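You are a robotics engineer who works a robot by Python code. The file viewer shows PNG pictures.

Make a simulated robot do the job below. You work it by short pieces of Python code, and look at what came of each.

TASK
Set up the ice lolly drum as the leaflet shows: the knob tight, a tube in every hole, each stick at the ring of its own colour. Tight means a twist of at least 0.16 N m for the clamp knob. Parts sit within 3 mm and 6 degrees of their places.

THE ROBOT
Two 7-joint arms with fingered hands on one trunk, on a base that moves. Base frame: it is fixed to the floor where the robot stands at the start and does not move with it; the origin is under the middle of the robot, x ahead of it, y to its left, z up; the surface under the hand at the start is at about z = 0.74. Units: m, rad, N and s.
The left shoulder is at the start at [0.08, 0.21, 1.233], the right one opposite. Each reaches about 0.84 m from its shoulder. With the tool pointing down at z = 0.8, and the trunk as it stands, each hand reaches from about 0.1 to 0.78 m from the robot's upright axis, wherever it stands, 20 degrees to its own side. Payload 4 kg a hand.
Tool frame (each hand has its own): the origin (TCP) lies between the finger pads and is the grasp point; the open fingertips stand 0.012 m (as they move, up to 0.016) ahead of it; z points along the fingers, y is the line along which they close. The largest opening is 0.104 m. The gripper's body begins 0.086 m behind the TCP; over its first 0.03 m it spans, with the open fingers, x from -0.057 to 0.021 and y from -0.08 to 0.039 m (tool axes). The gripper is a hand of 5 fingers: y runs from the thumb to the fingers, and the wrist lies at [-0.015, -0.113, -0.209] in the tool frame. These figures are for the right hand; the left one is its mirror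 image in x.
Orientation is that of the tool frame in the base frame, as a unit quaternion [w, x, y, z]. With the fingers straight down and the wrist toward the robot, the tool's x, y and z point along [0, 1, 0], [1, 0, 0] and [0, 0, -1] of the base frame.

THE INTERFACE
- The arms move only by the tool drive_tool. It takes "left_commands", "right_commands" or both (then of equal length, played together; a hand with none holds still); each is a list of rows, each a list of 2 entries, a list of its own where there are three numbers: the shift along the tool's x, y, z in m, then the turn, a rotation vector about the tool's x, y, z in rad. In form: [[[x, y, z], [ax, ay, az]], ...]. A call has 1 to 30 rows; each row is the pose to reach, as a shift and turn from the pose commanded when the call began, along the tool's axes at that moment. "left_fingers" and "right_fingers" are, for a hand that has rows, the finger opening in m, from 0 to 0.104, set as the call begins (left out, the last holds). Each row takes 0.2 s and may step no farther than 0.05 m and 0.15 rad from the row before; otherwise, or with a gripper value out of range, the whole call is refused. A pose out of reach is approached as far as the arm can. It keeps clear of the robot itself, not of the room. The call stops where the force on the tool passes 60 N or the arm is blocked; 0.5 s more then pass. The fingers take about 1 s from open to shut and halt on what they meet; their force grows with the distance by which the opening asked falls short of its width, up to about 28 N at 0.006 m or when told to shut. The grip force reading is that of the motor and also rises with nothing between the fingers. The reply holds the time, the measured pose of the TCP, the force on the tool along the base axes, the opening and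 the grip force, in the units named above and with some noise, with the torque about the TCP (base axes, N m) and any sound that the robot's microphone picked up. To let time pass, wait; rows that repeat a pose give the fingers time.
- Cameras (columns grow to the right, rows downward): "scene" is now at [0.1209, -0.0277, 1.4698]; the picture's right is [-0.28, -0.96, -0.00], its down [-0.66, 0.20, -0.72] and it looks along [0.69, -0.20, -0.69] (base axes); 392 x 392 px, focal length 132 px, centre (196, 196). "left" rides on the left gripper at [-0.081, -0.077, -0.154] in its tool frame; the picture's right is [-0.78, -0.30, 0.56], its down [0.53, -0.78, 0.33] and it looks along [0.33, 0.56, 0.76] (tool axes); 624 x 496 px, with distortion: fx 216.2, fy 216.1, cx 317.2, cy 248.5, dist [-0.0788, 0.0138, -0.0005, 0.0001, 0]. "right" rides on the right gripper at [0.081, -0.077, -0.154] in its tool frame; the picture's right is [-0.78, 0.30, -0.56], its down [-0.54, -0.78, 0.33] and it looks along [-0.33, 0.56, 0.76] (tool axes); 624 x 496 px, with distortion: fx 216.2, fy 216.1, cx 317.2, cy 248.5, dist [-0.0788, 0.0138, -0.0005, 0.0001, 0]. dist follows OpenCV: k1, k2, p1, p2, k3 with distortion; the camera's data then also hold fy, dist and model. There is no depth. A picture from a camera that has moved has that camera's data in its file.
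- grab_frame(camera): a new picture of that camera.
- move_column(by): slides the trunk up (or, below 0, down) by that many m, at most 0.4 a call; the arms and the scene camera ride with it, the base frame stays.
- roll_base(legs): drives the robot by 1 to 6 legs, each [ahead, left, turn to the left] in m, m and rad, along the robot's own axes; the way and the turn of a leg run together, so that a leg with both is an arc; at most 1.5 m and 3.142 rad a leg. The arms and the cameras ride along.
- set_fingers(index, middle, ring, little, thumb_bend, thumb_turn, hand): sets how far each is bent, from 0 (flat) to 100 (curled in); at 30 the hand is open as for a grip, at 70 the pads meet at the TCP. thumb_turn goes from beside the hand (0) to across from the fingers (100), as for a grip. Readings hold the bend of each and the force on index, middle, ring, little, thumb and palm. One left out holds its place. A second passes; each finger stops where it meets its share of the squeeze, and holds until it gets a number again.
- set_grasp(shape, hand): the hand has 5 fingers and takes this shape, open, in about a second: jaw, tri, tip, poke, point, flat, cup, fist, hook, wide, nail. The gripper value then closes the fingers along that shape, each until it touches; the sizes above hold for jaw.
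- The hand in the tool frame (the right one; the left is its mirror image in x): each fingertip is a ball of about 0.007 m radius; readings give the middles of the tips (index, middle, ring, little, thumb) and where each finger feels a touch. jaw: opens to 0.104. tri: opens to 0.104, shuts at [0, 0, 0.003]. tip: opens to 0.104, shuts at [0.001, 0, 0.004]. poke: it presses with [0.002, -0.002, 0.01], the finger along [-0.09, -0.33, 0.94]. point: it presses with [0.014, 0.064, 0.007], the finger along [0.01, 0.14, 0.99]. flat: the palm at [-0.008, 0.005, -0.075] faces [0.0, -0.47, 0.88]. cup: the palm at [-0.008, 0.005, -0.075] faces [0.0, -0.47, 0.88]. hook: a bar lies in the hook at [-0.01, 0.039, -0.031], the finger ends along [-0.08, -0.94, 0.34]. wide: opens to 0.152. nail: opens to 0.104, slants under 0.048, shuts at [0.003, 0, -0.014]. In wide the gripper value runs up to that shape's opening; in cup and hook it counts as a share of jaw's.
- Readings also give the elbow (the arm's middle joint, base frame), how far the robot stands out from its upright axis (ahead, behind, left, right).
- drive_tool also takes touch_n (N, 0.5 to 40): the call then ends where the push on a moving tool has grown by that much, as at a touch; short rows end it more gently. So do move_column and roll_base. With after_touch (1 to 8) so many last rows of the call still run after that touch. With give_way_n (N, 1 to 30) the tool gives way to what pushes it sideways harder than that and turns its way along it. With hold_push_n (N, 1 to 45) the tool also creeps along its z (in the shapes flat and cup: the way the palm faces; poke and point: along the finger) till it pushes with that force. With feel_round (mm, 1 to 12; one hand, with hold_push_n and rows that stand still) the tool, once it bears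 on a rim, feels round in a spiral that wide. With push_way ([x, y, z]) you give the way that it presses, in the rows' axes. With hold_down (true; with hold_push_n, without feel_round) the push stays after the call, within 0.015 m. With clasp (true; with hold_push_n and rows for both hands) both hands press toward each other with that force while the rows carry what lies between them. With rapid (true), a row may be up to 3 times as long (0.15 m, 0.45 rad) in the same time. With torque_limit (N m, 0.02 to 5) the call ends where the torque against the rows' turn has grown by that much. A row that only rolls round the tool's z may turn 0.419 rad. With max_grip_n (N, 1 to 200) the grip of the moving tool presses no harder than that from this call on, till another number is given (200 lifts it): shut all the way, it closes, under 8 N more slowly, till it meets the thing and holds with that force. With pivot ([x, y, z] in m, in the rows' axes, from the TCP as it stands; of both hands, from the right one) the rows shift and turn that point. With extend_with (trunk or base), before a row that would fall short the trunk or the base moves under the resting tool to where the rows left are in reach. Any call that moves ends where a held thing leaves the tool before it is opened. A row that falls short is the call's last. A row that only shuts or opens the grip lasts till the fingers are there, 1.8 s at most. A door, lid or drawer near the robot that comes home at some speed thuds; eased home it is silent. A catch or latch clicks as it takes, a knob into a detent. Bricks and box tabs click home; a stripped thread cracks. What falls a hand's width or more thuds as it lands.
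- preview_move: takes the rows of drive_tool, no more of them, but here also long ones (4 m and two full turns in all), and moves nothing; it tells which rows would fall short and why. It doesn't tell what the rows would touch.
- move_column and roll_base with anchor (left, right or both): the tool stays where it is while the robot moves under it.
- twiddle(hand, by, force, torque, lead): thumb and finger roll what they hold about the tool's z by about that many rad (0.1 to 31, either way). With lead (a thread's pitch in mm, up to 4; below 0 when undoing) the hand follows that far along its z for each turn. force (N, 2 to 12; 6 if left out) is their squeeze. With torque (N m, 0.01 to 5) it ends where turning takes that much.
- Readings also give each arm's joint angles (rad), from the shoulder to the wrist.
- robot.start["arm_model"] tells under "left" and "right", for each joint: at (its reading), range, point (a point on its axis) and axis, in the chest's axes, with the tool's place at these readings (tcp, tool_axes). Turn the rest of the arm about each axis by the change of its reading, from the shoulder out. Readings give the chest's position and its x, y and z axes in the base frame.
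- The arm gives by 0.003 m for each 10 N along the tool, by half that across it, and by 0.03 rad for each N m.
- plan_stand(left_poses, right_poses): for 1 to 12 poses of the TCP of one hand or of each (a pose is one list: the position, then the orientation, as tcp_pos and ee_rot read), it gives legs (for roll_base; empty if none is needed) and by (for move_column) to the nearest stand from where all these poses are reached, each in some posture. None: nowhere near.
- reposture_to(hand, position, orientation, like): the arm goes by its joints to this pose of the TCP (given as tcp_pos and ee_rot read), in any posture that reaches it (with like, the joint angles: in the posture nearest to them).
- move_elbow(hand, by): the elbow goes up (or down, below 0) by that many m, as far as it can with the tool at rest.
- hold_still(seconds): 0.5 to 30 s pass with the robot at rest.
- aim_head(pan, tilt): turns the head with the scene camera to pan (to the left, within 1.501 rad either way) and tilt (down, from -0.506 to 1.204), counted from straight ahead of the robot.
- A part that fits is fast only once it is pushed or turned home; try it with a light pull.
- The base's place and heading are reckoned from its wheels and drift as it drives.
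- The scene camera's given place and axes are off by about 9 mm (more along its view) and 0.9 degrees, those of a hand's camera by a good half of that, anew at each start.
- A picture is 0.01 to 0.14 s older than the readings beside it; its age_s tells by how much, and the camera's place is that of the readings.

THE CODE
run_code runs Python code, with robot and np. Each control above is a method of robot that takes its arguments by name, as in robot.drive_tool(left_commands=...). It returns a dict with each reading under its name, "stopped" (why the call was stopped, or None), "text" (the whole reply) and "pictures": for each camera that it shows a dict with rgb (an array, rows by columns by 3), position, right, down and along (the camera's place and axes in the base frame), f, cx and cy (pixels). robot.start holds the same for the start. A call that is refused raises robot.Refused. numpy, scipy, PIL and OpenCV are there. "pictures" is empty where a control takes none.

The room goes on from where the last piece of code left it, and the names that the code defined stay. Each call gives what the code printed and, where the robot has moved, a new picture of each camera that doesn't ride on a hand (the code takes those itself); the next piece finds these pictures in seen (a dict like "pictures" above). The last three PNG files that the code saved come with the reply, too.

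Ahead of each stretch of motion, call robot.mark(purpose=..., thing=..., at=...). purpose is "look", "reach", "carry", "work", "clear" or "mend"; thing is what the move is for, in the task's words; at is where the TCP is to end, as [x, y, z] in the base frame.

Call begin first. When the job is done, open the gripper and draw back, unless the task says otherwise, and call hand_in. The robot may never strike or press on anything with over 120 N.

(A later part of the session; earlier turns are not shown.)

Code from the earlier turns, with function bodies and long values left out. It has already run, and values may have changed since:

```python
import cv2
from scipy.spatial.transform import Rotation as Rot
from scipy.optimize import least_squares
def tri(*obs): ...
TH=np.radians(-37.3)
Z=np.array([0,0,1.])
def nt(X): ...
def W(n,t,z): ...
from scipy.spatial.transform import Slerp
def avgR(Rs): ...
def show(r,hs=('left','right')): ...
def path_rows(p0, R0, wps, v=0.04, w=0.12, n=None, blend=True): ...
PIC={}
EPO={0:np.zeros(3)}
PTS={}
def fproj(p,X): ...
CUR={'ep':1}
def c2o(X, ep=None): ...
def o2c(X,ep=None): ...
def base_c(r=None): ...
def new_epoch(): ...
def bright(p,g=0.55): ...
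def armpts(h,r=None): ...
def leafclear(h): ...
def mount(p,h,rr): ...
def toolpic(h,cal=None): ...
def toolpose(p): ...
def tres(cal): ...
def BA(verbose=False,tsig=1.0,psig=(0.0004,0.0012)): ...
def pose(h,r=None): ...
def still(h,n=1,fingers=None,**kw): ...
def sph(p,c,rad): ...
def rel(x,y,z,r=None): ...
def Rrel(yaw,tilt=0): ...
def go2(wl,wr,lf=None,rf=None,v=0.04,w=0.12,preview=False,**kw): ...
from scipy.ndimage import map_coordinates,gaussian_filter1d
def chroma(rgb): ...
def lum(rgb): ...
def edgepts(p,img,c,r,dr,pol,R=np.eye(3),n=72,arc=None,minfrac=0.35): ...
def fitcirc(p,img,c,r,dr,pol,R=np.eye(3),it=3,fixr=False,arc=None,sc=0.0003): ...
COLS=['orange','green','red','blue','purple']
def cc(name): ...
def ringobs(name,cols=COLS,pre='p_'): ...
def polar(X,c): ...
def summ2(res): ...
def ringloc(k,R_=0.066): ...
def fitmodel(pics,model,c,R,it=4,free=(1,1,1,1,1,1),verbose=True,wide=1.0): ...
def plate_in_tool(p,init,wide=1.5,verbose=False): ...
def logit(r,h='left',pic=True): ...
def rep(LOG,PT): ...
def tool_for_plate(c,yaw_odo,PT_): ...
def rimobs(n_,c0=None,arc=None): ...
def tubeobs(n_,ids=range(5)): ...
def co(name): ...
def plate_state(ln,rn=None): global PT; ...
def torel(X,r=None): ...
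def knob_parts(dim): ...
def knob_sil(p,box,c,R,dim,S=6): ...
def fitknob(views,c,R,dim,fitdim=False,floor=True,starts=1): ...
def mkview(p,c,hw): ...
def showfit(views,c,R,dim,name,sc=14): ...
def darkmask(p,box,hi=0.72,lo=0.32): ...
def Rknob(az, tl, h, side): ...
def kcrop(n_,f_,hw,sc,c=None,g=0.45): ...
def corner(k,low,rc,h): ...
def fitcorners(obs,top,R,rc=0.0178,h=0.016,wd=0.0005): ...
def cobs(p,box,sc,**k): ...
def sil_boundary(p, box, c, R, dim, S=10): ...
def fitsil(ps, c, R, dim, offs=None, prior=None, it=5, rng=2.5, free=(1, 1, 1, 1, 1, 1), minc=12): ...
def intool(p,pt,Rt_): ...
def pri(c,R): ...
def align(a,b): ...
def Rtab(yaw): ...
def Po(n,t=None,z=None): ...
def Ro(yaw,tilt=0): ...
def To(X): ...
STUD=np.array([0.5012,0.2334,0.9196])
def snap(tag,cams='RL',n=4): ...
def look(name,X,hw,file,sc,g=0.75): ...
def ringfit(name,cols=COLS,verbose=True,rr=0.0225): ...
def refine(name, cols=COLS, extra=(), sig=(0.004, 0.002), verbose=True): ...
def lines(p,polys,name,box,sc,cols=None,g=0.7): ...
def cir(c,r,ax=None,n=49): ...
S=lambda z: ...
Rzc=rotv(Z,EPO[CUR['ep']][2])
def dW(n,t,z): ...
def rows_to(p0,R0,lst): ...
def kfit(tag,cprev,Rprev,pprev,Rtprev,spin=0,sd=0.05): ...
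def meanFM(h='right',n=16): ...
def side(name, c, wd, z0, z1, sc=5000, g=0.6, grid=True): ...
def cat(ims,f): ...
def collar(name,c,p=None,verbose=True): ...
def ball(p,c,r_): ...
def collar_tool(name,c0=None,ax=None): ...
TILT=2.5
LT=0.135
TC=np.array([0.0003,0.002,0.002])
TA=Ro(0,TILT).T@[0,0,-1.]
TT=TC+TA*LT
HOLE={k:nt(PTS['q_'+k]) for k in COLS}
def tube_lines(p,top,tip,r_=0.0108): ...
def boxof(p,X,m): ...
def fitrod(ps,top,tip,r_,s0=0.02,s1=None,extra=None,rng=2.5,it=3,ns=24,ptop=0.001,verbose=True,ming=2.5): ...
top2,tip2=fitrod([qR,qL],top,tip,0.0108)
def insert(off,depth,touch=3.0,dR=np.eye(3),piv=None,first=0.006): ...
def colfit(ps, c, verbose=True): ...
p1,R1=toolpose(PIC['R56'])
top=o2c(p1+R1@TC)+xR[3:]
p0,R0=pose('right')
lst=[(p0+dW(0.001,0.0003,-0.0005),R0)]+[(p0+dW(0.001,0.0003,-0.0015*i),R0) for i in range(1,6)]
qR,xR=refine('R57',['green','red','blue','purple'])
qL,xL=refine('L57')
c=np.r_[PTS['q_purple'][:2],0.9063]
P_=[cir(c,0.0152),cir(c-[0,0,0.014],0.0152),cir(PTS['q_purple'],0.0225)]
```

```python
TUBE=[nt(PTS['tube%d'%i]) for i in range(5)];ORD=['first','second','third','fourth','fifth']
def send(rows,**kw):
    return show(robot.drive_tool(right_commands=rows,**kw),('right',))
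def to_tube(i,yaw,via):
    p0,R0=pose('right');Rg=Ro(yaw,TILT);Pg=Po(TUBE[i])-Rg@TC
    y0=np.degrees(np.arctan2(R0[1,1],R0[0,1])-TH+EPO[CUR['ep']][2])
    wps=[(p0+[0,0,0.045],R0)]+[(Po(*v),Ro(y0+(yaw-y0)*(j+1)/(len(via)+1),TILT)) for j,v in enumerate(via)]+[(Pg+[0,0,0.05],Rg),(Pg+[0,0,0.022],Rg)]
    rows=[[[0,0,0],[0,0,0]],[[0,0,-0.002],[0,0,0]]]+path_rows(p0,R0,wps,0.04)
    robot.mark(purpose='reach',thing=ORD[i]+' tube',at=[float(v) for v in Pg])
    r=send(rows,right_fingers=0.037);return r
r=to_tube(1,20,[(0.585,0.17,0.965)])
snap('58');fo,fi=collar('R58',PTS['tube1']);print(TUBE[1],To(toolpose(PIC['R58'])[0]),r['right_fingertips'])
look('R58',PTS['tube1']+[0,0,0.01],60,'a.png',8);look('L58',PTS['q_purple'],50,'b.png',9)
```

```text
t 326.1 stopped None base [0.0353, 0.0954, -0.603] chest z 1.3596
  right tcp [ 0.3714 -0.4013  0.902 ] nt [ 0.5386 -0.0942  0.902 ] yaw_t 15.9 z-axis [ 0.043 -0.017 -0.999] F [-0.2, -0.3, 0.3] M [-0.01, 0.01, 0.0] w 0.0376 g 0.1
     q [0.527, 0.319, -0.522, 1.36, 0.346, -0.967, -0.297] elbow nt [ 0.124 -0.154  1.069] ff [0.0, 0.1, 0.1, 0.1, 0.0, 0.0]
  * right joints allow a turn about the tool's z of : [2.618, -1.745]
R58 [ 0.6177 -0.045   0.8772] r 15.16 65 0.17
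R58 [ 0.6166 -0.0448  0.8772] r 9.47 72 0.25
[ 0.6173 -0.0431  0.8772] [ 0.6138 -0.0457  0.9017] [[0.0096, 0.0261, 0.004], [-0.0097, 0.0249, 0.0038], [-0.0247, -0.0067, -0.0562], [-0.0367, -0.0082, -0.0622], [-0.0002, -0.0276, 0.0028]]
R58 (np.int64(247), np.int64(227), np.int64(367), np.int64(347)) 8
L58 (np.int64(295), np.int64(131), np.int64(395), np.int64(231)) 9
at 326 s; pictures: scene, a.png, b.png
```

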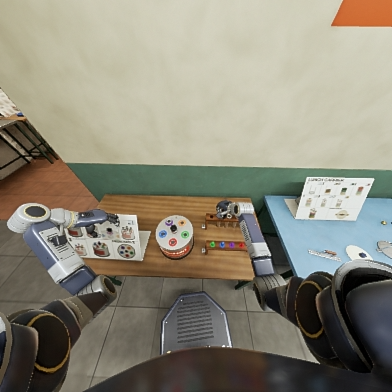

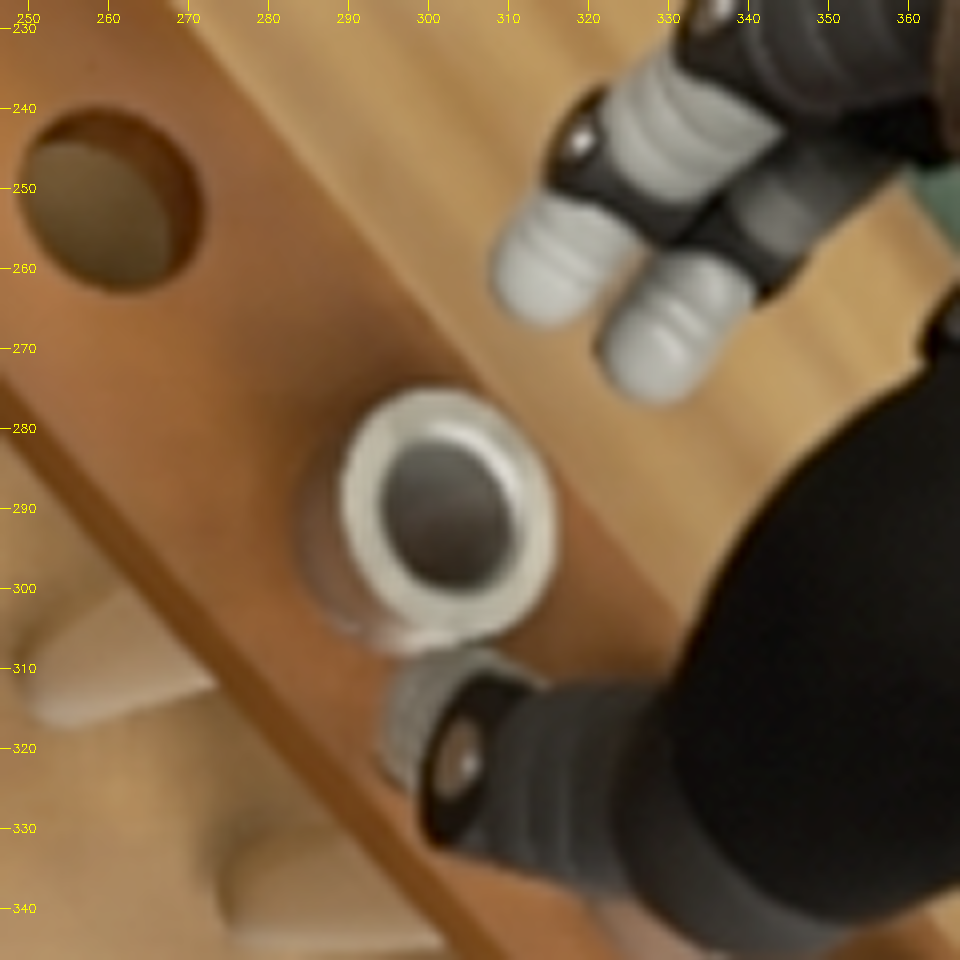

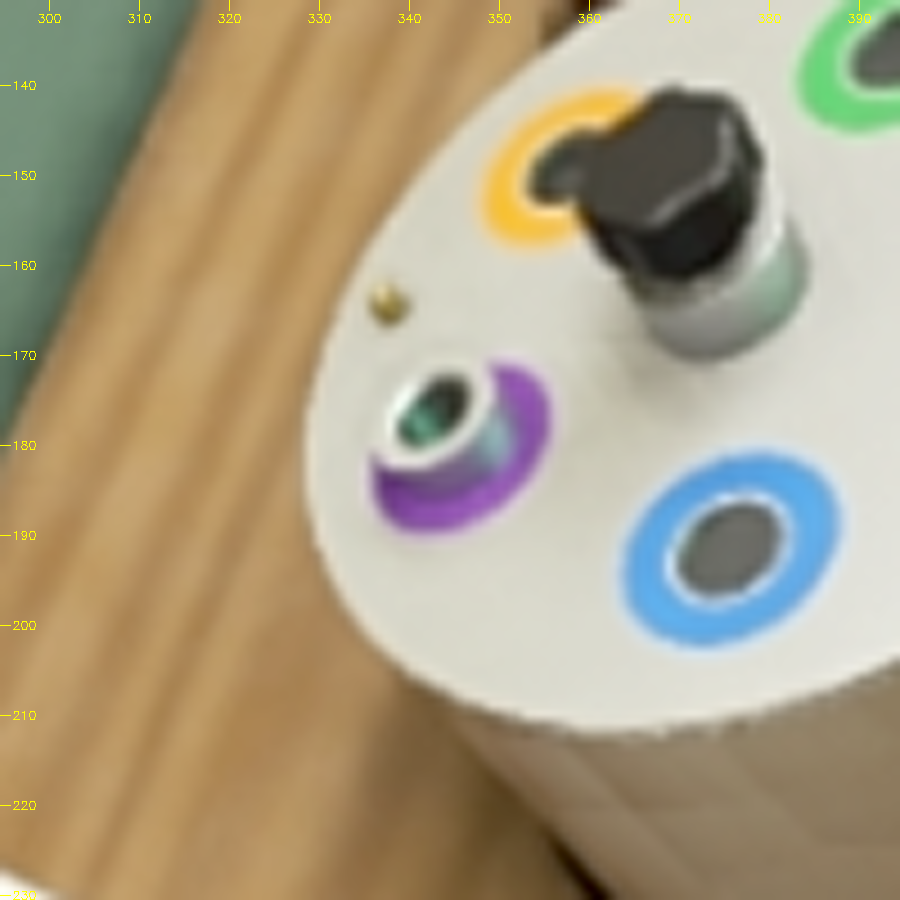

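```python
def grip_tube(i,yaw,tag,zt=0.8778):
    fo,fi=collar('R'+tag,PTS['tube%d'%i],verbose=False);p0,R0=toolpose(PIC['R'+tag]);Rg=Ro(yaw,TILT)
    c=nt(fo['c']);assert np.linalg.norm(c[:2]-TUBE[i][:2])<0.004 and fo['n']>45
    Pg=Po(c[0],c[1],0.877)-Rg@TC;Pg[2]=zt;print('collar',c,'to',To(Pg))
    h=p0[2]-zt;lst=[(Pg+[0,0,z],Rg) for z in[h*0.8,h*0.55,h*0.33,0.004,0.002,0.0]]
    r=send(rows_to(p0,R0,lst),touch_n=1.5);print('tcp',To(pose('right')[0]))
    r=still('right',5,0.0,max_grip_n=8);print(r['right_fingertips'])
    t=r.get('right_touch');ok=t is not None and all(t[j] is not None for j in(0,1,4)) and max(t[0][1],t[1][1])<0.0175 and t[4][1]>-0.0185 and r['right_gripper_width']<0.026
    print('grip ok',ok);return ok
ok=grip_tube(1,20,'58')
snap('59');print(To(toolpose(PIC['R59'])[0]));collar_tool('R59')
look('R59',PTS['tube1'],50,'a.png',9);look('L59',PTS['tube1'],25,'b.png',16)
```

```text
collar [ 0.6177 -0.045   0.8772] to [ 0.6158 -0.046   0.8778]
t 328.1 stopped stopped in row 6 (right hand): the force on the tool changed by as much as was asked; the commanded pose now lies on the row's line, as far along as the tool got base [0.0354, 0.0954, -0.603] chest z 1.3596
  right tcp [ 0.3743 -0.4036  0.8798] nt [ 0.5423 -0.0942  0.8798] yaw_t 15.9 z-axis [ 0.04  -0.016 -0.999] F [-0.1, 0.6, 1.6] M [0.0, 0.04, -0.06] w 0.0367 g 0.1
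     q [0.515, 0.323, -0.522, 1.276, 0.36, -0.892, -0.318] elbow nt [ 0.124 -0.154  1.068] ff [0.1, 0.0, 0.1, 0.1, 0.9, 0.0]
  * right_touch : [None, None, None, None, [-0.0007, -0.0304, 0.0122]]
  * right joints allow a turn about the tool's z of : [2.443, -1.571]
  * stopped in row 6 (right hand) : the force on the tool changed by as much as was asked; the commanded pose now lies on the row's line, as far along as the tool got
tcp [ 0.6163 -0.0448  0.8779]
t 330.0 stopped None base [0.0353, 0.0954, -0.603] chest z 1.3596
  right tcp [ 0.3743 -0.4038  0.8796] nt [ 0.5424 -0.0944  0.8796] yaw_t 15.9 z-axis [ 0.04  -0.016 -0.999] F [-0.4, 0.5, 0.5] M [0.05, 0.0, -0.02] w 0.0229 g 7.6
     q [0.515, 0.323, -0.522, 1.276, 0.36, -0.892, -0.318] elbow nt [ 0.124 -0.154  1.068] ff [4.1, 2.9, 0.0, 0.0, 7.6, 0.0]
  * left_mean force : [0.12, -0.14, 0.01]
  * right_mean force : [-0.27, -0.03, 0.96]
  * right_touch : [[0.0073, 0.0129, 0.0037], [-0.0059, 0.0109, 0.0034], None, None, [0.0018, -0.0171, 0.0033]]
  * right joints allow a turn about the tool's z of : [2.443, -1.571]
[[0.009, 0.0172, 0.0036], [-0.0089, 0.0157, 0.0043], [-0.0253, -0.0059, -0.0642], [-0.0357, -0.0065, -0.0687], [0.0004, -0.0218, 0.0029]]
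grip ok True
[ 0.6164 -0.0448  0.8777]
R59 collar in tool [-0.2  0.8  2.1] r 15.28 51 px [314.98 287.68] bore px [313.99 288.5 ]
R59 (np.int64(265), np.int64(236), np.int64(365), np.int64(336)) 9
L59 (np.int64(340), np.int64(58), np.int64(390), np.int64(108)) 16
at 330 s; pictures: scene, a.png, b.png
```

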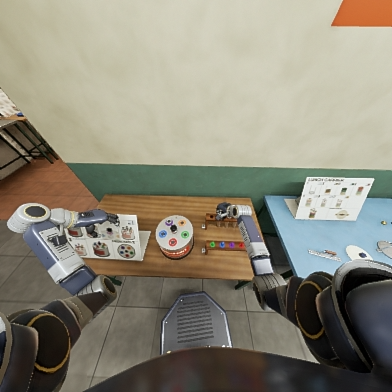

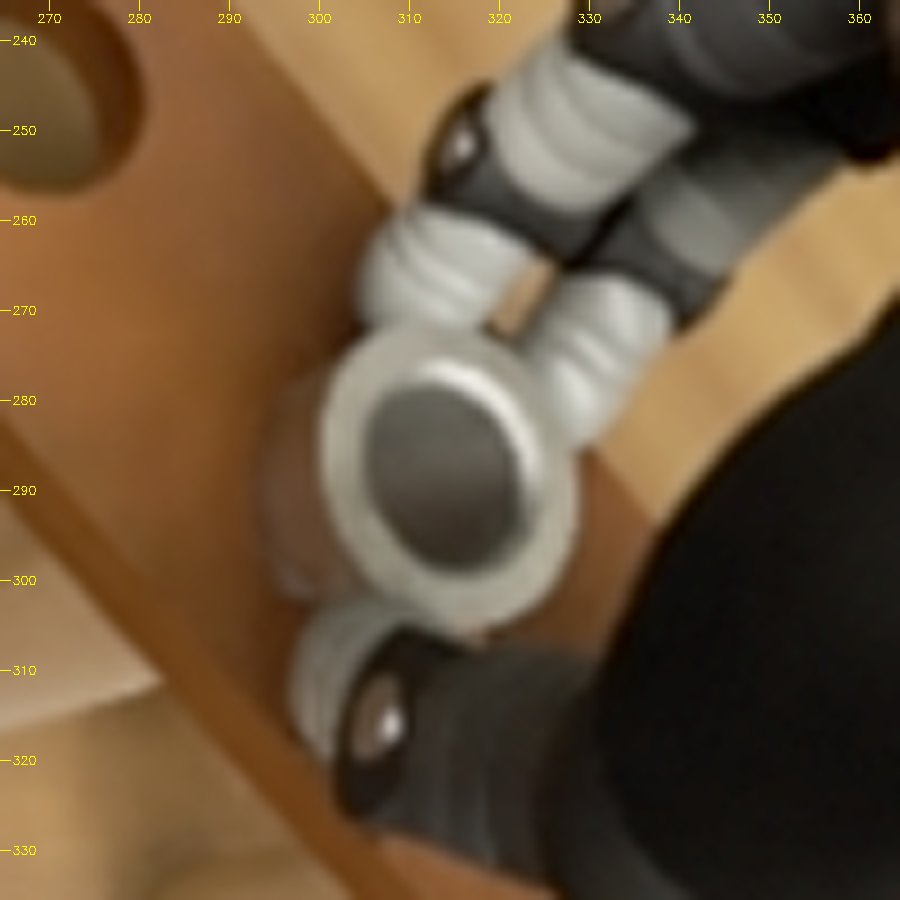

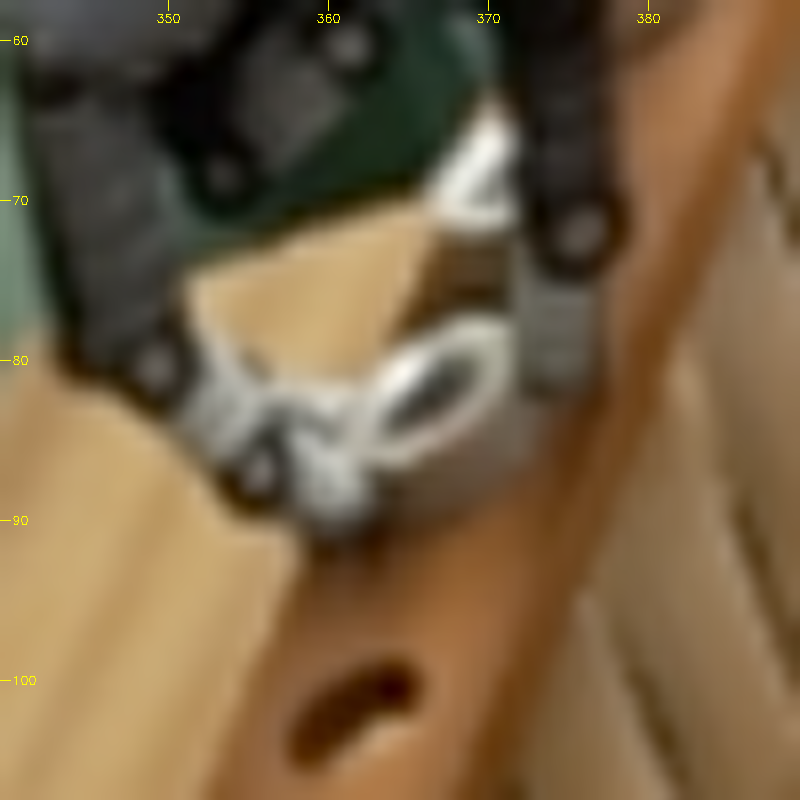

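```python
def carry_tube(i,col,yaw,via,tag,gtag,dry=False):
    global TCi,TTi,LASTFIT
    TCi=collar_tool('R'+gtag);p0,R0=pose('right');TTi=TCi+R0.T@[0,0,-1.]*LT
    y0=np.degrees(np.arctan2(R0[1,1],R0[0,1])-TH+EPO[CUR['ep']][2])
    Rh=Ro(yaw,TILT);Ph=Po(HOLE[col]+[0,0,0.015])-Rh@TTi
    wps=[(p0+[0,0,0.155],R0)]+[(Po(*v)+[0,0,0.137],Ro(y0+(yaw-y0)*(j+1)/len(via),TILT)) for j,v in enumerate(via)]+[(Ph+[0,0,0.018],Rh),(Ph,Rh)]
    rows=[[(R0.T@[0,0,0.003]).tolist(),[0,0,0]]]+path_rows(p0,R0,wps,0.03)
    tips=np.array([To(p0+R0@a+R0@Rot.from_rotvec(b).as_matrix()@TTi) for a,b in rows])
    dense=np.concatenate([np.linspace(a,b,6) for a,b in zip(tips[:-1],tips[1:])])
    inrack=dense[(dense[:,2]<0.866)];dk=np.linalg.norm(dense[:,:2]-STUD[:2],axis=1)
    print('rows',len(rows),'stray in rack mm',(np.linalg.norm(inrack[:,:2]-tips[0,:2],axis=1).max()*1e3).round(1),'low near knob',dense[dk<0.045,2].min().round(3) if (dk<0.045).any() else None,'low over drum',dense[(dk<0.125)&(np.linalg.norm(dense[:,:2]-HOLE[col][:2],axis=1)>0.02),2].min().round(3),robot.preview_move(right_commands=rows)['text'].split('\n')[0])
    if dry: return
    robot.mark(purpose='carry',thing=ORD[i]+' tube',at=[float(v) for v in Po(HOLE[col]+[0,0,0.015])])
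    r=send(rows);snap(tag);c=collar_tool('R'+tag);p1,R1=toolpose(PIC['R'+tag])
    qR,xR=refine('R'+tag);qL,xL=refine('L'+tag)
    top,tip=fitrod([qR,qL],o2c(p1+R1@TCi)+xR[3:],o2c(p1+R1@TTi)+xR[3:],0.0106)
    print('offset mm',((nt(tip)-HOLE[col])*1e3).round(1));LASTFIT=(top,tip)
    lines(qR,tube_lines(qR,top,tip,0.0106),'a.png',boxof(qR,[top,tip],25),8);lines(qL,tube_lines(qL,top,tip,0.0106),'b.png',boxof(qL,[top,tip],18),7)
carry_tube(1,'blue',20,[(0.595,0.02,0.95),(0.487,0.283,0.965)],'60','59',dry=True)
```

```text
R59 collar in tool [-0.2  0.8  2.1] r 15.28 51 px [314.98 287.68] bore px [313.99 288.5 ]
rows 23 stray in rack mm 0.9 low near knob 0.959 low over drum 0.956 every row is in reach
at 330 s; pictures: scene
```

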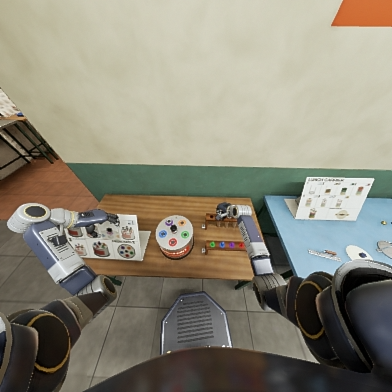

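```python
carry_tube(1,'blue',20,[(0.595,0.02,0.95),(0.487,0.283,0.965)],'60','59')
```

```text
R59 collar in tool [-0.2  0.8  2.1] r 15.28 51 px [314.98 287.68] bore px [313.99 288.5 ]
rows 23 stray in rack mm 0.9 low near knob 0.959 low over drum 0.956 every row is in reach
t 335.2 stopped None base [0.0354, 0.0954, -0.603] chest z 1.3582
  right tcp [ 0.4994 -0.0582  1.0435] nt [0.4325 0.2563 1.0435] yaw_t 15.9 z-axis [ 0.04  -0.016 -0.999] F [-0.4, -0.5, -0.3] M [0.0, -0.01, -0.03] w 0.0216 g 8.3
     q [-0.367, 0.7, -0.735, 1.447, -0.059, -1.517, 0.848] elbow nt [ 0.235 -0.05   1.121] ff [4.8, 3.6, 0.0, 0.0, 7.5, 0.0]
  * right_touch : [[0.0074, 0.0123, 0.004], [-0.0065, 0.0119, 0.0042], None, None, [0.0001, -0.016, 0.0031]]
  * right joints allow a turn about the tool's z of : [1.745, -2.618]
R60 collar in tool [-1.3  1.1  2.2] r 16.18 34 px [316.03 288.01] bore px [313.98 288.56]
R60 ['green', 'red', 'blue'] rot [0.01 0.   0.04] shift nt mm [0.2 0.3 0.3] res [-0. -0.  0.  0. -0. -0.]
L60 ['green', 'red', 'blue'] rot [-0.05 -0.01 -0.04] shift nt mm [0.9 1.9 0.6] res [ 0. -0. -0.  0. -0.  0.]
top [0.481  0.3006 1.0413] tip [0.4811 0.3    0.9063] lean deg [-0.1  0.3] r [10.55 10.71] n [48, 48] sd mm [0.29 0.73 0.34 0.76]
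offset mm [-0.7  3.6 13.9]
at 335 s; pictures: scene, a.png, b.png
```

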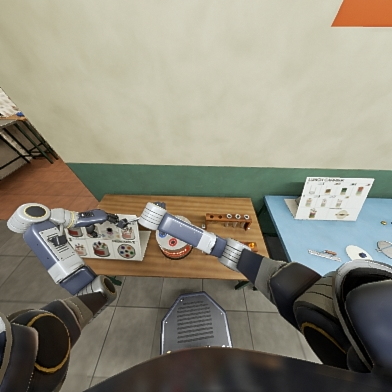

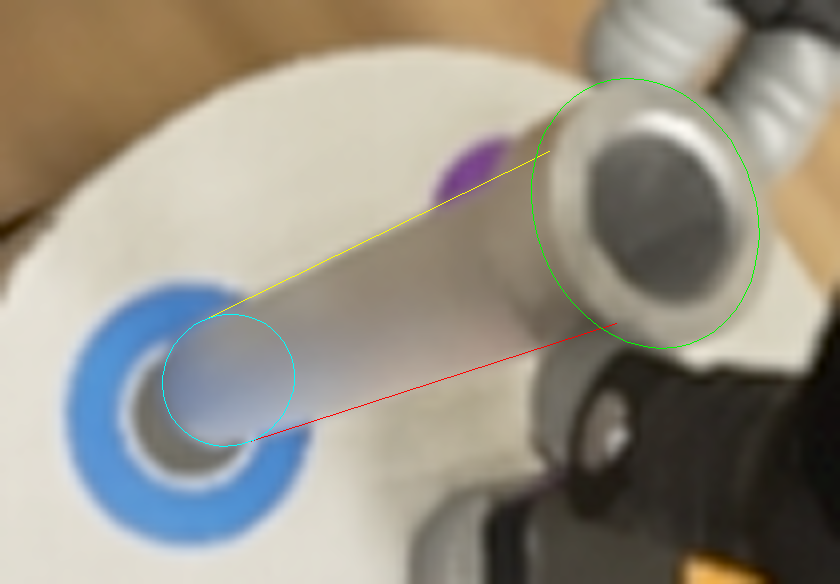

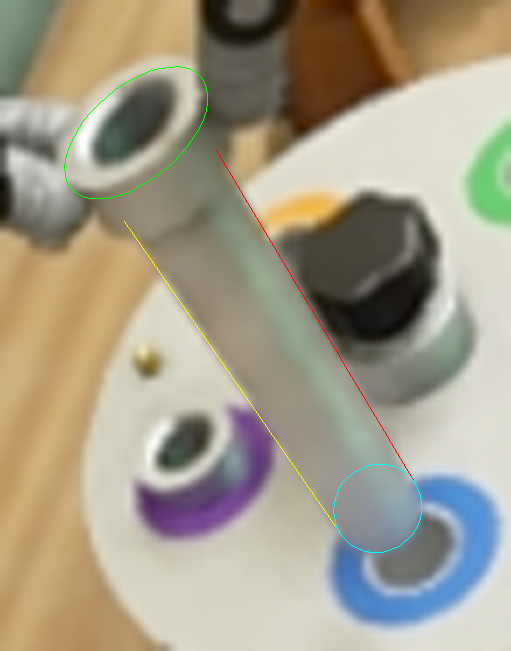

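```python
def fitrod2(ps,top,tip,r_,s0=0.02,wts=None,ptop=0.0004,freeL=0.0005,it=4,verbose=True,arc=75,rng=2.5,ming=2.5,shift=None,ptip=0.004,s1=None):
    top=np.array(top,float);tip=np.array(tip,float);top0=top.copy();tip0=tip.copy();L0=np.linalg.norm(tip-top);wts=wts or [1]*len(ps);shift=shift or [0.02]+[0.4]*(len(ps)-1)
    labs=[cv2.cvtColor(p['rgb'],cv2.COLOR_RGB2LAB).astype(float)*[1,1.6,1.6] for p in ps];ns=20
    ss=np.tile(np.linspace(s0,(s1 or L0-r_),ns),2);sg=np.repeat([1.,-1],ns);an=np.radians(np.linspace(-arc,arc,15));sh=np.zeros((len(ps),2))
    def pts3(p,top,tip,r):
        a=(tip-top)/np.linalg.norm(tip-top);c=tip-a*r_;d=c-p['position'];d/=np.linalg.norm(d);u=np.cross(a,d);u/=np.linalg.norm(u);w=np.cross(d,u);w*=np.sign(w@a)
        return fproj(p,np.r_[top+ss[:,None]*a+sg[:,None]*u*r,c+r*(np.cos(an)[:,None]*w+np.sin(an)[:,None]*u)]),fproj(p,np.r_[top+(ss[:,None]+0.001)*a+sg[:,None]*u*r,c+r*(np.cos(an+.05)[:,None]*w+np.sin(an+.05)[:,None]*u)])
    for k in range(it):
        data=[]
        for i,(p,lab) in enumerate(zip(ps,labs)):
            U,U3=pts3(p,top,tip,r_);U2=pts3(p,top,tip,r_+0.001)[0];T=U3-U;N=np.c_[-T[:,1],T[:,0]];N/=np.linalg.norm(N,axis=1)[:,None];N*=np.sign(((U2-U)*N).sum(1))[:,None];U=U+sh[i]
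            s=np.linspace(-rng,rng,41)*(1 if k==0 else 0.6);P_=U[:,None]+s[None,:,None]*N[:,None]
            g=np.sqrt(sum(gaussian_filter1d(map_coordinates(lab[...,c],[P_[...,1],P_[...,0]],order=3,mode='nearest'),2,axis=1,order=1,mode='nearest')**2 for c in range(3)))/(s[1]-s[0]);j=g.argmax(1)
            ok=(j>2)&(j<38)&(g.max(1)>ming);data.append((ok,N,U+s[j,None]*N,np.clip(g.max(1)/15,0.4,1)))
        def f(x):
            t1=top+np.r_[x[:2],0];t2=tip+x[2:5];o=x[5+len(ps):].reshape(-1,2)
            r=[(((pts3(p,t1,t2,r_+x[5+i])[0]+o[i]-d[2])*d[1]).sum(1)*d[3]*wts[i]/0.4)[d[0]] for i,(p,d) in enumerate(zip(ps,data))]
            return np.concatenate(r+[np.tile((t1-top0)[:2]/ptop/3,9),(t2-tip0)[:2]/ptip,np.tile([(np.linalg.norm(t2-t1)-L0)/freeL/3],9),x[5:5+len(ps)]/0.0002,np.tile((o/np.array(shift)[:,None]).ravel()/3,9)])
        s=least_squares(f,np.r_[np.zeros(5+len(ps)),sh.ravel()],loss='cauchy',x_scale=np.r_[np.full(5+len(ps),0.001),np.ones(2*len(ps))]);top=top+np.r_[s.x[:2],0];tip=tip+s.x[2:5];sh=s.x[5+len(ps):].reshape(-1,2)
    if verbose: print('top',nt(top),'tip',nt(tip),'L %.4f'%np.linalg.norm(tip-top),'lean deg',np.degrees(nt(top-tip)[:2]/L0).round(1),'r',((r_+s.x[5:5+len(ps)])*1e3).round(2),'n',[(int(d[0][:-15].sum()),int(d[0][-15:].sum())) for d in data],'shift',sh.round(2).tolist())
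    return top,tip
for tag,tc in[('55',np.array([0.0002,0.0021,0.0022])),('60',TCi)]:
    p1,R1=toolpose(PIC['R'+tag]);qR,xR=refine('R'+tag,verbose=False);qL,xL=refine('L'+tag,verbose=False);t0=o2c(p1+R1@tc)+xR[3:];t1=o2c(p1+R1@(tc+TA*LT))+xR[3:];print(tag,nt(t0),nt(t1))
    fitrod2([qR],t0,t1,0.0106);top,tip=fitrod2([qR,qL],t0,t1,0.0106,freeL=0.002);top,tip=fitrod2([qR,qL],t0,t1,0.0106)
print('offset mm',((nt(tip)-HOLE['blue'])*1e3).round(1))
lines(qR,tube_lines(qR,top,tip,0.0106),'a.png',boxof(qR,[top,tip],25),8);lines(qL,tube_lines(qL,top,tip,0.0106),'b.png',boxof(qL,[top,tip],18),7)
```

```text
55 [0.5575 0.2727 1.0421] [0.5572 0.2726 0.9071]
top [0.5576 0.2728 1.0421] tip [0.5577 0.2733 0.9071] L 0.1350 lean deg [-0.  -0.2] r [10.58] n [(40, 15)] shift [[-0.0, -0.0]]
top [0.5577 0.2729 1.0421] tip [0.5581 0.2727 0.9052] L 0.1369 lean deg [-0.2  0.1] r [10.61 10.6 ] n [(40, 15), (40, 15)] shift [[-0.0, -0.0], [0.08, 0.25]]
top [0.5577 0.2729 1.0421] tip [0.5577 0.2732 0.9069] L 0.1352 lean deg [-0.  -0.1] r [10.56 10.59] n [(40, 15), (40, 15)] shift [[0.0, -0.0], [0.25, 0.41]]
60 [0.4828 0.299  1.0413] [0.483  0.2988 0.9063]
top [0.4831 0.2996 1.0413] tip [0.4805 0.3003 0.9063] L 0.1350 lean deg [ 1.1 -0.3] r [10.57] n [(40, 14)] shift [[-0.0, -0.0]]
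top [0.4826 0.2993 1.0413] tip [0.481  0.3003 0.9058] L 0.1355 lean deg [ 0.7 -0.4] r [10.65 10.78] n [(40, 14), (40, 15)] shift [[-0.0, -0.0], [-0.02, -0.31]]
top [0.4826 0.2993 1.0413] tip [0.4809 0.3004 0.9062] L 0.1351 lean deg [ 0.7 -0.5] r [10.67 10.77] n [(40, 14), (40, 15)] shift [[-0.0, -0.0], [0.01, -0.24]]
offset mm [-1.   4.  13.8]
at 335 s; pictures: a.png, b.png
```

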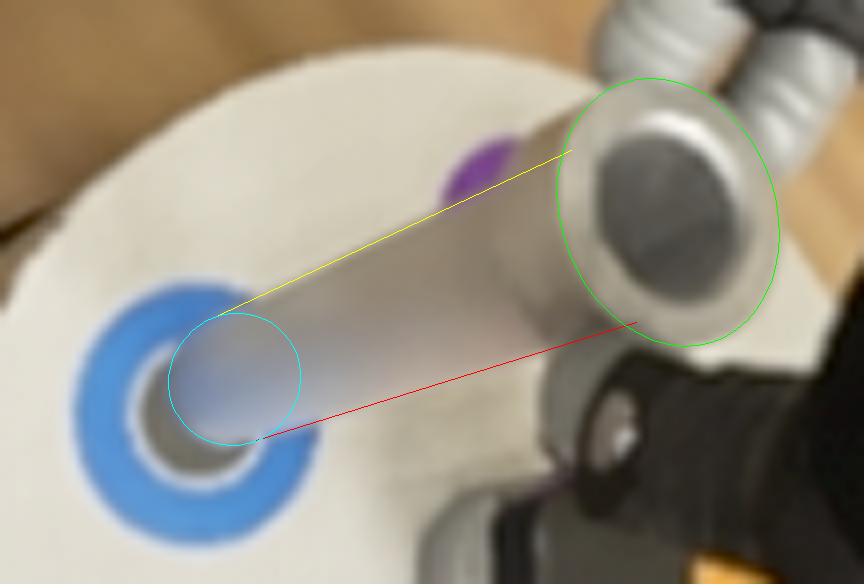

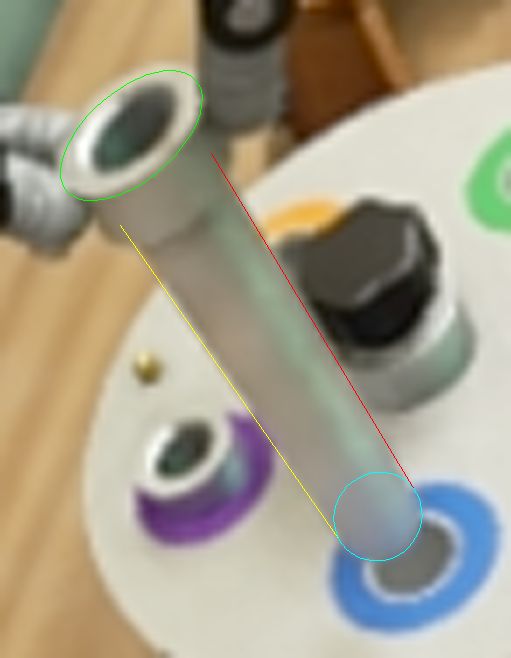

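```python
def put_tube(col,top,tip,tag,k=0.85,touch=4.0):
    a=Rzc.T@(top-tip);a/=np.linalg.norm(a);dR=align(a,Z);p0,R0=pose('right')
    off=(nt(tip)-HOLE[col])[:2]
    r=insert(off*k,top[2]-0.9058,touch,dR,TCi+R0.T@(-a)*LT)
    snap(tag);return seat_check(col,tag)
def seat_check(col,tag,f='a.png'):
    qR,xR=refine('R'+tag,[c for c in COLS if c!=col],verbose=False);qL,xL=refine('L'+tag,verbose=False)
    c=np.r_[PTS['q_'+col][:2],0.9063];P_=[cir(c,0.0152),cir(c-[0,0,0.014],0.0152),cir(PTS['q_'+col],0.0225)]
    u=fproj(qR,c[None])[0].astype(int);v=fproj(qL,c[None])[0].astype(int)
    cat([lines(qR,P_,None,(u[0]-36,u[1]-28,u[0]+24,u[1]+32),9),lines(qL,P_,None,(v[0]-14,v[1]-13,v[0]+16,v[1]+17),18)],f)
put_tube('blue',top,tip,'61')
```

```text
t 342.3 stopped None base [0.0354, 0.0954, -0.603] chest z 1.3585
  right tcp [ 0.4975 -0.0607  0.9094] nt [0.4325 0.2532 0.9094] yaw_t 15.5 z-axis [ 0.045 -0.035 -0.998] F [0.1, 1.0, -1.1] M [-0.01, -0.02, 0.0] w 0.0224 g 8.3
     q [-0.361, 0.538, -0.806, 1.182, -0.204, -1.155, 0.995] elbow nt [ 0.196 -0.071  1.093] ff [5.2, 3.2, 0.1, 0.0, 7.4, 0.0]
  * right_touch : [[0.0071, 0.0116, 0.0034], [-0.0054, 0.0111, 0.0034], None, None, [0.0007, -0.0167, 0.0033]]
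  * right joints allow a turn about the tool's z of : [1.396, -2.094]
tcp [0.4832 0.2945 0.9086] rows 16
at 342 s; pictures: scene, a.png
```

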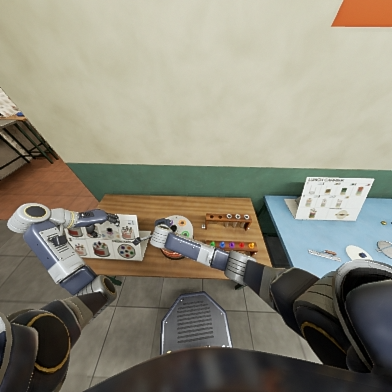

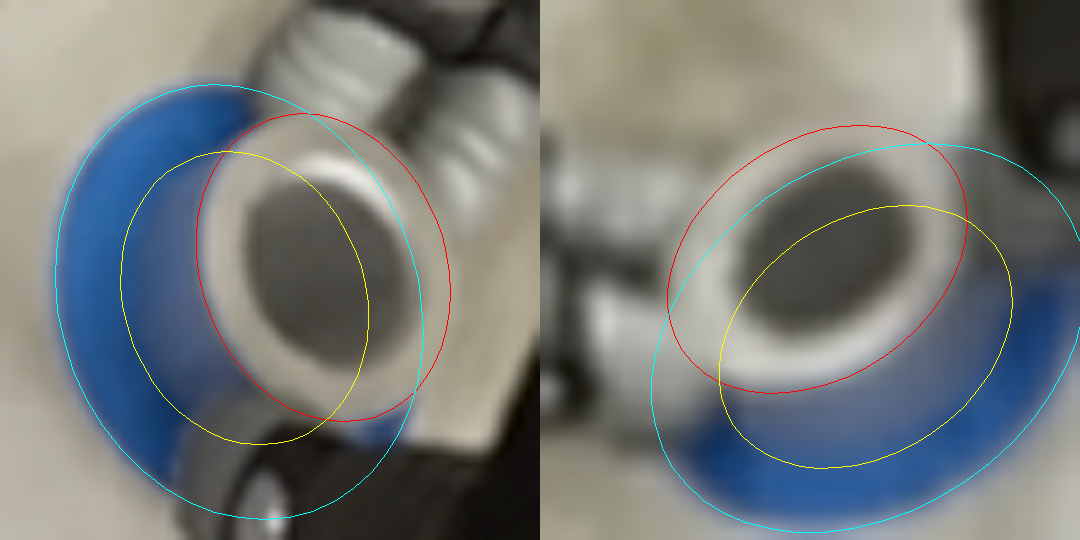

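```python
def to_tube(i,yaw,via,up=0.045):
    p0,R0=pose('right');Rg=Ro(yaw,TILT);Pg=Po(TUBE[i])-Rg@TC
    y0=np.degrees(np.arctan2(R0[1,1],R0[0,1])-TH+EPO[CUR['ep']][2])
    wps=[(p0+[0,0,up],R0)]+[(Po(*v),Ro(y0+(yaw-y0)*(j+1)/(len(via)+1),TILT)) for j,v in enumerate(via)]+[(Pg+[0,0,0.05],Rg),(Pg+[0,0,0.022],Rg)]
    rows=[[[0,0,0],[0,0,0]],[[0,0,-0.002],[0,0,0]]]+path_rows(p0,R0,wps,0.04)
    P_=np.array([To(p0+R0@a) for a,b in rows]);dense=np.concatenate([np.linspace(a,b,6) for a,b in zip(P_[:-1],P_[1:])]);dk=np.linalg.norm(dense[:,:2]-STUD[:2],axis=1)
    low=dense[dk<0.058,2].min() if (dk<0.058).any() else 1;print('lowest TCP near the knob',low);assert low>0.957
    robot.mark(purpose='reach',thing=ORD[i]+' tube',at=[float(v) for v in Pg])
    return send(rows,right_fingers=0.037)
r=to_tube(2,50,[(0.54,0.14,0.98)],up=0.078)
snap('62');fo,fi=collar('R62',PTS['tube2']);print(TUBE[2],To(toolpose(PIC['R62'])[0]),r['right_fingertips'])
look('R62',PTS['tube2']+[0,0,0.01],60,'a.png',8);look('L62',W(*STUD),50,'b.png',9)
```

```text
lowest TCP near the knob 0.9719055091202141
t 347.8 stopped None base [0.0353, 0.0954, -0.603] chest z 1.3568
  right tcp [ 0.3362 -0.443   0.8984] nt [ 0.5359 -0.1487  0.8984] yaw_t 46.1 z-axis [ 0.044  0.012 -0.999] F [-0.4, -0.4, -0.1] M [0.01, 0.0, -0.02] w 0.0376 g 0.1
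     q [0.698, 0.531, -0.546, 1.082, 0.874, -1.189, -1.103] elbow nt [ 0.164 -0.202  1.092] ff [0.0, 0.0, 0.0, 0.1, 0.0, 0.1]
  * right joints allow a turn about the tool's z of : [3.142, -1.047]
R62 [ 0.6159 -0.0983  0.8771] r 15.09 64 0.12
R62 [ 0.6147 -0.0984  0.8771] r 9.47 72 0.32
[ 0.6167 -0.0982  0.8771] [ 0.6144 -0.099   0.8966] [[0.008, 0.0259, 0.0036], [-0.0086, 0.0261, 0.0039], [-0.0252, -0.0071, -0.0547], [-0.0356, -0.0078, -0.0622], [-0.0003, -0.0281, 0.0027]]
R62 (np.int64(252), np.int64(229), np.int64(372), np.int64(349)) 8
L62 (np.int64(319), np.int64(104), np.int64(419), np.int64(204)) 9
at 348 s; pictures: scene, a.png, b.png
```

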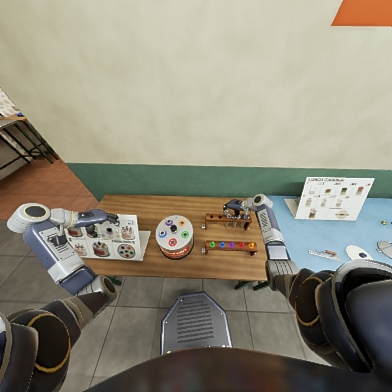

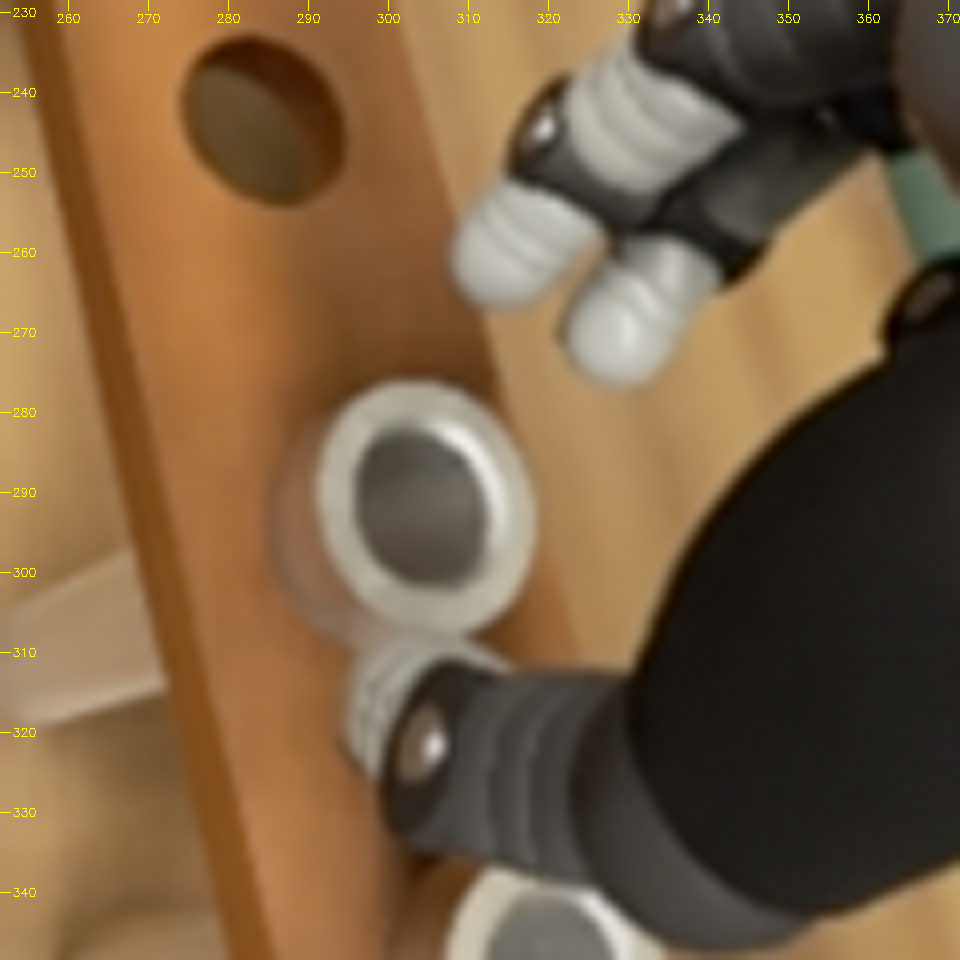

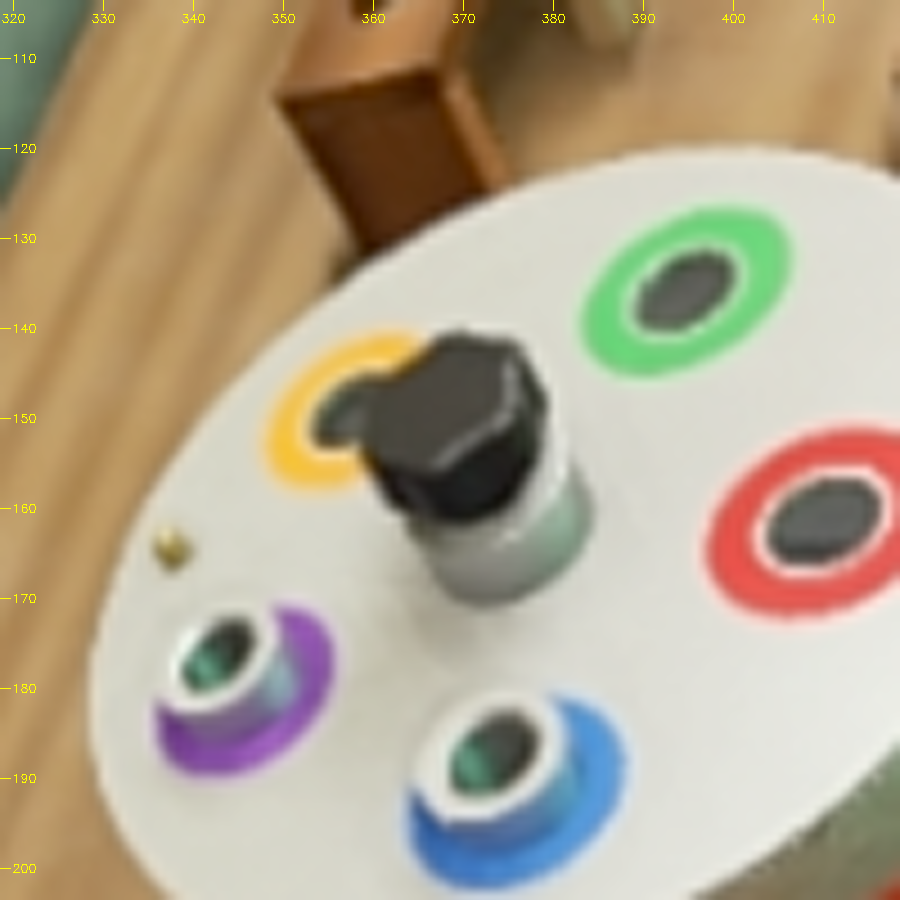

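```python
def carry_tube(i,col,yaw,via,tag,gtag,dry=False):
    global TCi,TTi,LASTFIT
    TCi=collar_tool('R'+gtag);p0,R0=pose('right');TTi=TCi+R0.T@[0,0,-1.]*LT;assert np.linalg.norm(TCi-TC)<0.0035
    y0=np.degrees(np.arctan2(R0[1,1],R0[0,1])-TH+EPO[CUR['ep']][2])
    Rh=Ro(yaw,TILT);Ph=Po(HOLE[col]+[0,0,0.015])-Rh@TTi
    wps=[(p0+[0,0,0.158],R0)]+[(Po(*v)+[0,0,0.137],Ro(y0+(yaw-y0)*(j+1)/len(via),TILT)) for j,v in enumerate(via)]+[(Ph+[0,0,0.012],Rh),(Ph,Rh)]
    rows=[[(R0.T@[0,0,0.003]).tolist(),[0,0,0]]]+path_rows(p0,R0,wps,0.03)
    tips=np.array([To(p0+R0@a+R0@Rot.from_rotvec(b).as_matrix()@TTi) for a,b in rows])
    dense=np.concatenate([np.linspace(a,b,6) for a,b in zip(tips[:-1],tips[1:])])
    inrack=dense[(dense[:,2]<0.866)];dk=np.linalg.norm(dense[:,:2]-STUD[:2],axis=1);stray=np.linalg.norm(inrack[:,:2]-tips[0,:2],axis=1).max()
    lowk=dense[dk<0.045,2].min() if (dk<0.045).any() else 1;lowd=dense[(dk<0.125)&(np.linalg.norm(dense[:,:2]-HOLE[col][:2],axis=1)>0.025),2].min();pv=robot.preview_move(right_commands=rows)['text'].split('\n')[0]
    print('rows',len(rows),'stray in rack mm',(stray*1e3).round(1),'low near knob',lowk,'low over drum',lowd.round(3),pv)
    assert stray<0.0025 and lowk>0.95 and lowd>0.917 and 'every row' in pv
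    if dry: return
    robot.mark(purpose='carry',thing=ORD[i]+' tube',at=[float(v) for v in Po(HOLE[col]+[0,0,0.015])])
    r=send(rows);snap(tag);c=collar_tool('R'+tag);p1,R1=toolpose(PIC['R'+tag])
    qR,xR=refine('R'+tag);qL,xL=refine('L'+tag)
    t0,t1=o2c(p1+R1@TCi)+xR[3:],o2c(p1+R1@TTi)+xR[3:];print('model',nt(t0),nt(t1),'off',((nt(t1)-HOLE[col])*1e3).round(1))
    top,tip=fitrod2([qR,qL],t0,t1,0.0106)
    print('offset mm',((nt(tip)-HOLE[col])*1e3).round(1));LASTFIT=(top,tip)
    lines(qR,tube_lines(qR,top,tip,0.0106),'a.png',boxof(qR,[top,tip],25),8);lines(qL,tube_lines(qL,top,tip,0.0106),'b.png',boxof(qL,[top,tip],18),7)
ok=grip_tube(2,50,'62')
snap('63','R');print(To(toolpose(PIC['R63'])[0]))
if ok: carry_tube(2,'red',70,[(0.58,-0.04,0.925),(0.445,0.21,0.932)],'64','63')
else: look('R63',PTS['tube2'],50,'a.png',9)
```

```text
collar [ 0.6159 -0.0983  0.8771] to [ 0.6148 -0.1001  0.8778]
t 349.4 stopped None base [0.0354, 0.0954, -0.603] chest z 1.3568
  right tcp [ 0.3352 -0.4444  0.8808] nt [ 0.5359 -0.1504  0.8808] yaw_t 45.6 z-axis [ 0.043  0.01  -0.999] F [-0.2, 0.4, -0.2] M [0.02, 0.0, 0.04] w 0.0376 g 0.0
     q [0.684, 0.529, -0.541, 1.023, 0.885, -1.141, -1.136] elbow nt [ 0.164 -0.201  1.089] ff [0.1, 0.0, 0.0, 0.0, 0.0, 0.2]
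  * right joints allow a turn about the tool's z of : [3.142, -1.047]
tcp [ 0.6156 -0.099   0.8796]
t 351.1 stopped None base [0.0353, 0.0954, -0.603] chest z 1.3568
  right tcp [ 0.335  -0.4445  0.8806] nt [ 0.5358 -0.1506  0.8806] yaw_t 45.6 z-axis [ 0.043  0.01  -0.999] F [-1.1, -0.4, -0.1] M [-0.03, -0.02, -0.02] w 0.021 g 6.0
     q [0.684, 0.527, -0.541, 1.023, 0.885, -1.14, -1.136] elbow nt [ 0.164 -0.201  1.089] ff [4.2, 2.3, 0.0, 0.0, 6.5, 0.1]
  * left_mean force : [0.18, 0.0, -0.14]
  * right_mean force : [0.18, -0.14, 0.13]
  * right_touch : [[0.0068, 0.0115, 0.0037], [-0.0061, 0.0119, 0.0042], None, None, [0.0005, -0.0162, 0.003]]
  * right joints allow a turn about the tool's z of : [3.142, -1.047]
[[0.009, 0.0163, 0.0038], [-0.0088, 0.0167, 0.004], [-0.0249, -0.0071, -0.0624], [-0.0358, -0.0077, -0.0678], [-0.0003, -0.0219, 0.0026]]
grip ok True
[ 0.6154 -0.099   0.8795]
R63 collar in tool [-0.3  0.2  2.1] r 15.18 49 px [314.85 288.34] bore px [313.68 288.87]
rows 22 stray in rack mm 0.0 low near knob 1 low over drum 0.927 every row is in reach
t 356.6 stopped None base [0.0354, 0.0954, -0.603] chest z 1.3584
  right tcp [ 0.4209 -0.0745  1.0428] nt [0.38   0.1958 1.0428] yaw_t 65.7 z-axis [ 0.041  0.018 -0.999] F [0.2, 0.3, -1.6] M [-0.01, 0.03, -0.02] w 0.0193 g 5.0
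     q [0.117, 0.522, -0.866, 1.74, 0.569, -1.374, -0.185] elbow nt [ 0.196 -0.14   1.094] ff [4.8, 2.6, 0.0, 0.0, 6.7, 0.0]
  * right_touch : [[0.0077, 0.0116, 0.0044], [-0.0056, 0.012, 0.0037], None, None, [0.0014, -0.0154, 0.0043]]
  * right joints allow a turn about the tool's z of : [1.571, -2.967]
R64 collar in tool [-0.1  0.2  2.1] r 15.23 41 px [314.67 288.24] bore px [313.62 288.7 ]
R64 ['orange', 'green', 'red', 'blue'] rot [ 0.01 -0.07 -0.05] shift nt mm [ 1.3 -0.8 -0.1] res [-0.  -0.1 -0.   0.  -0.1 -0.   0.2  0.1]
L64 ['orange', 'green', 'red', 'blue', 'purple'] rot [-0.06 -0.05  0.05] shift nt mm [ 0.8  0.8 -1.1] res [ 0.  -0.1 -0.2  0.   0.1  0.  -0.   0.1  0.1 -0. ]
model [0.4361 0.233  1.0403] [0.4373 0.2327 0.9053] off [ 1.9 -1.4 13.1]
top [0.4356 0.233  1.0403] tip [0.4385 0.2332 0.9047] L 0.1356 lean deg [-1.2 -0.1] r [10.76 10.59] n [(39, 15), (40, 15)] shift [[-0.0, 0.0], [-0.07, 0.48]]
offset mm [ 3.  -0.9 12.5]
at 357 s; pictures: scene, a.png, b.png
```

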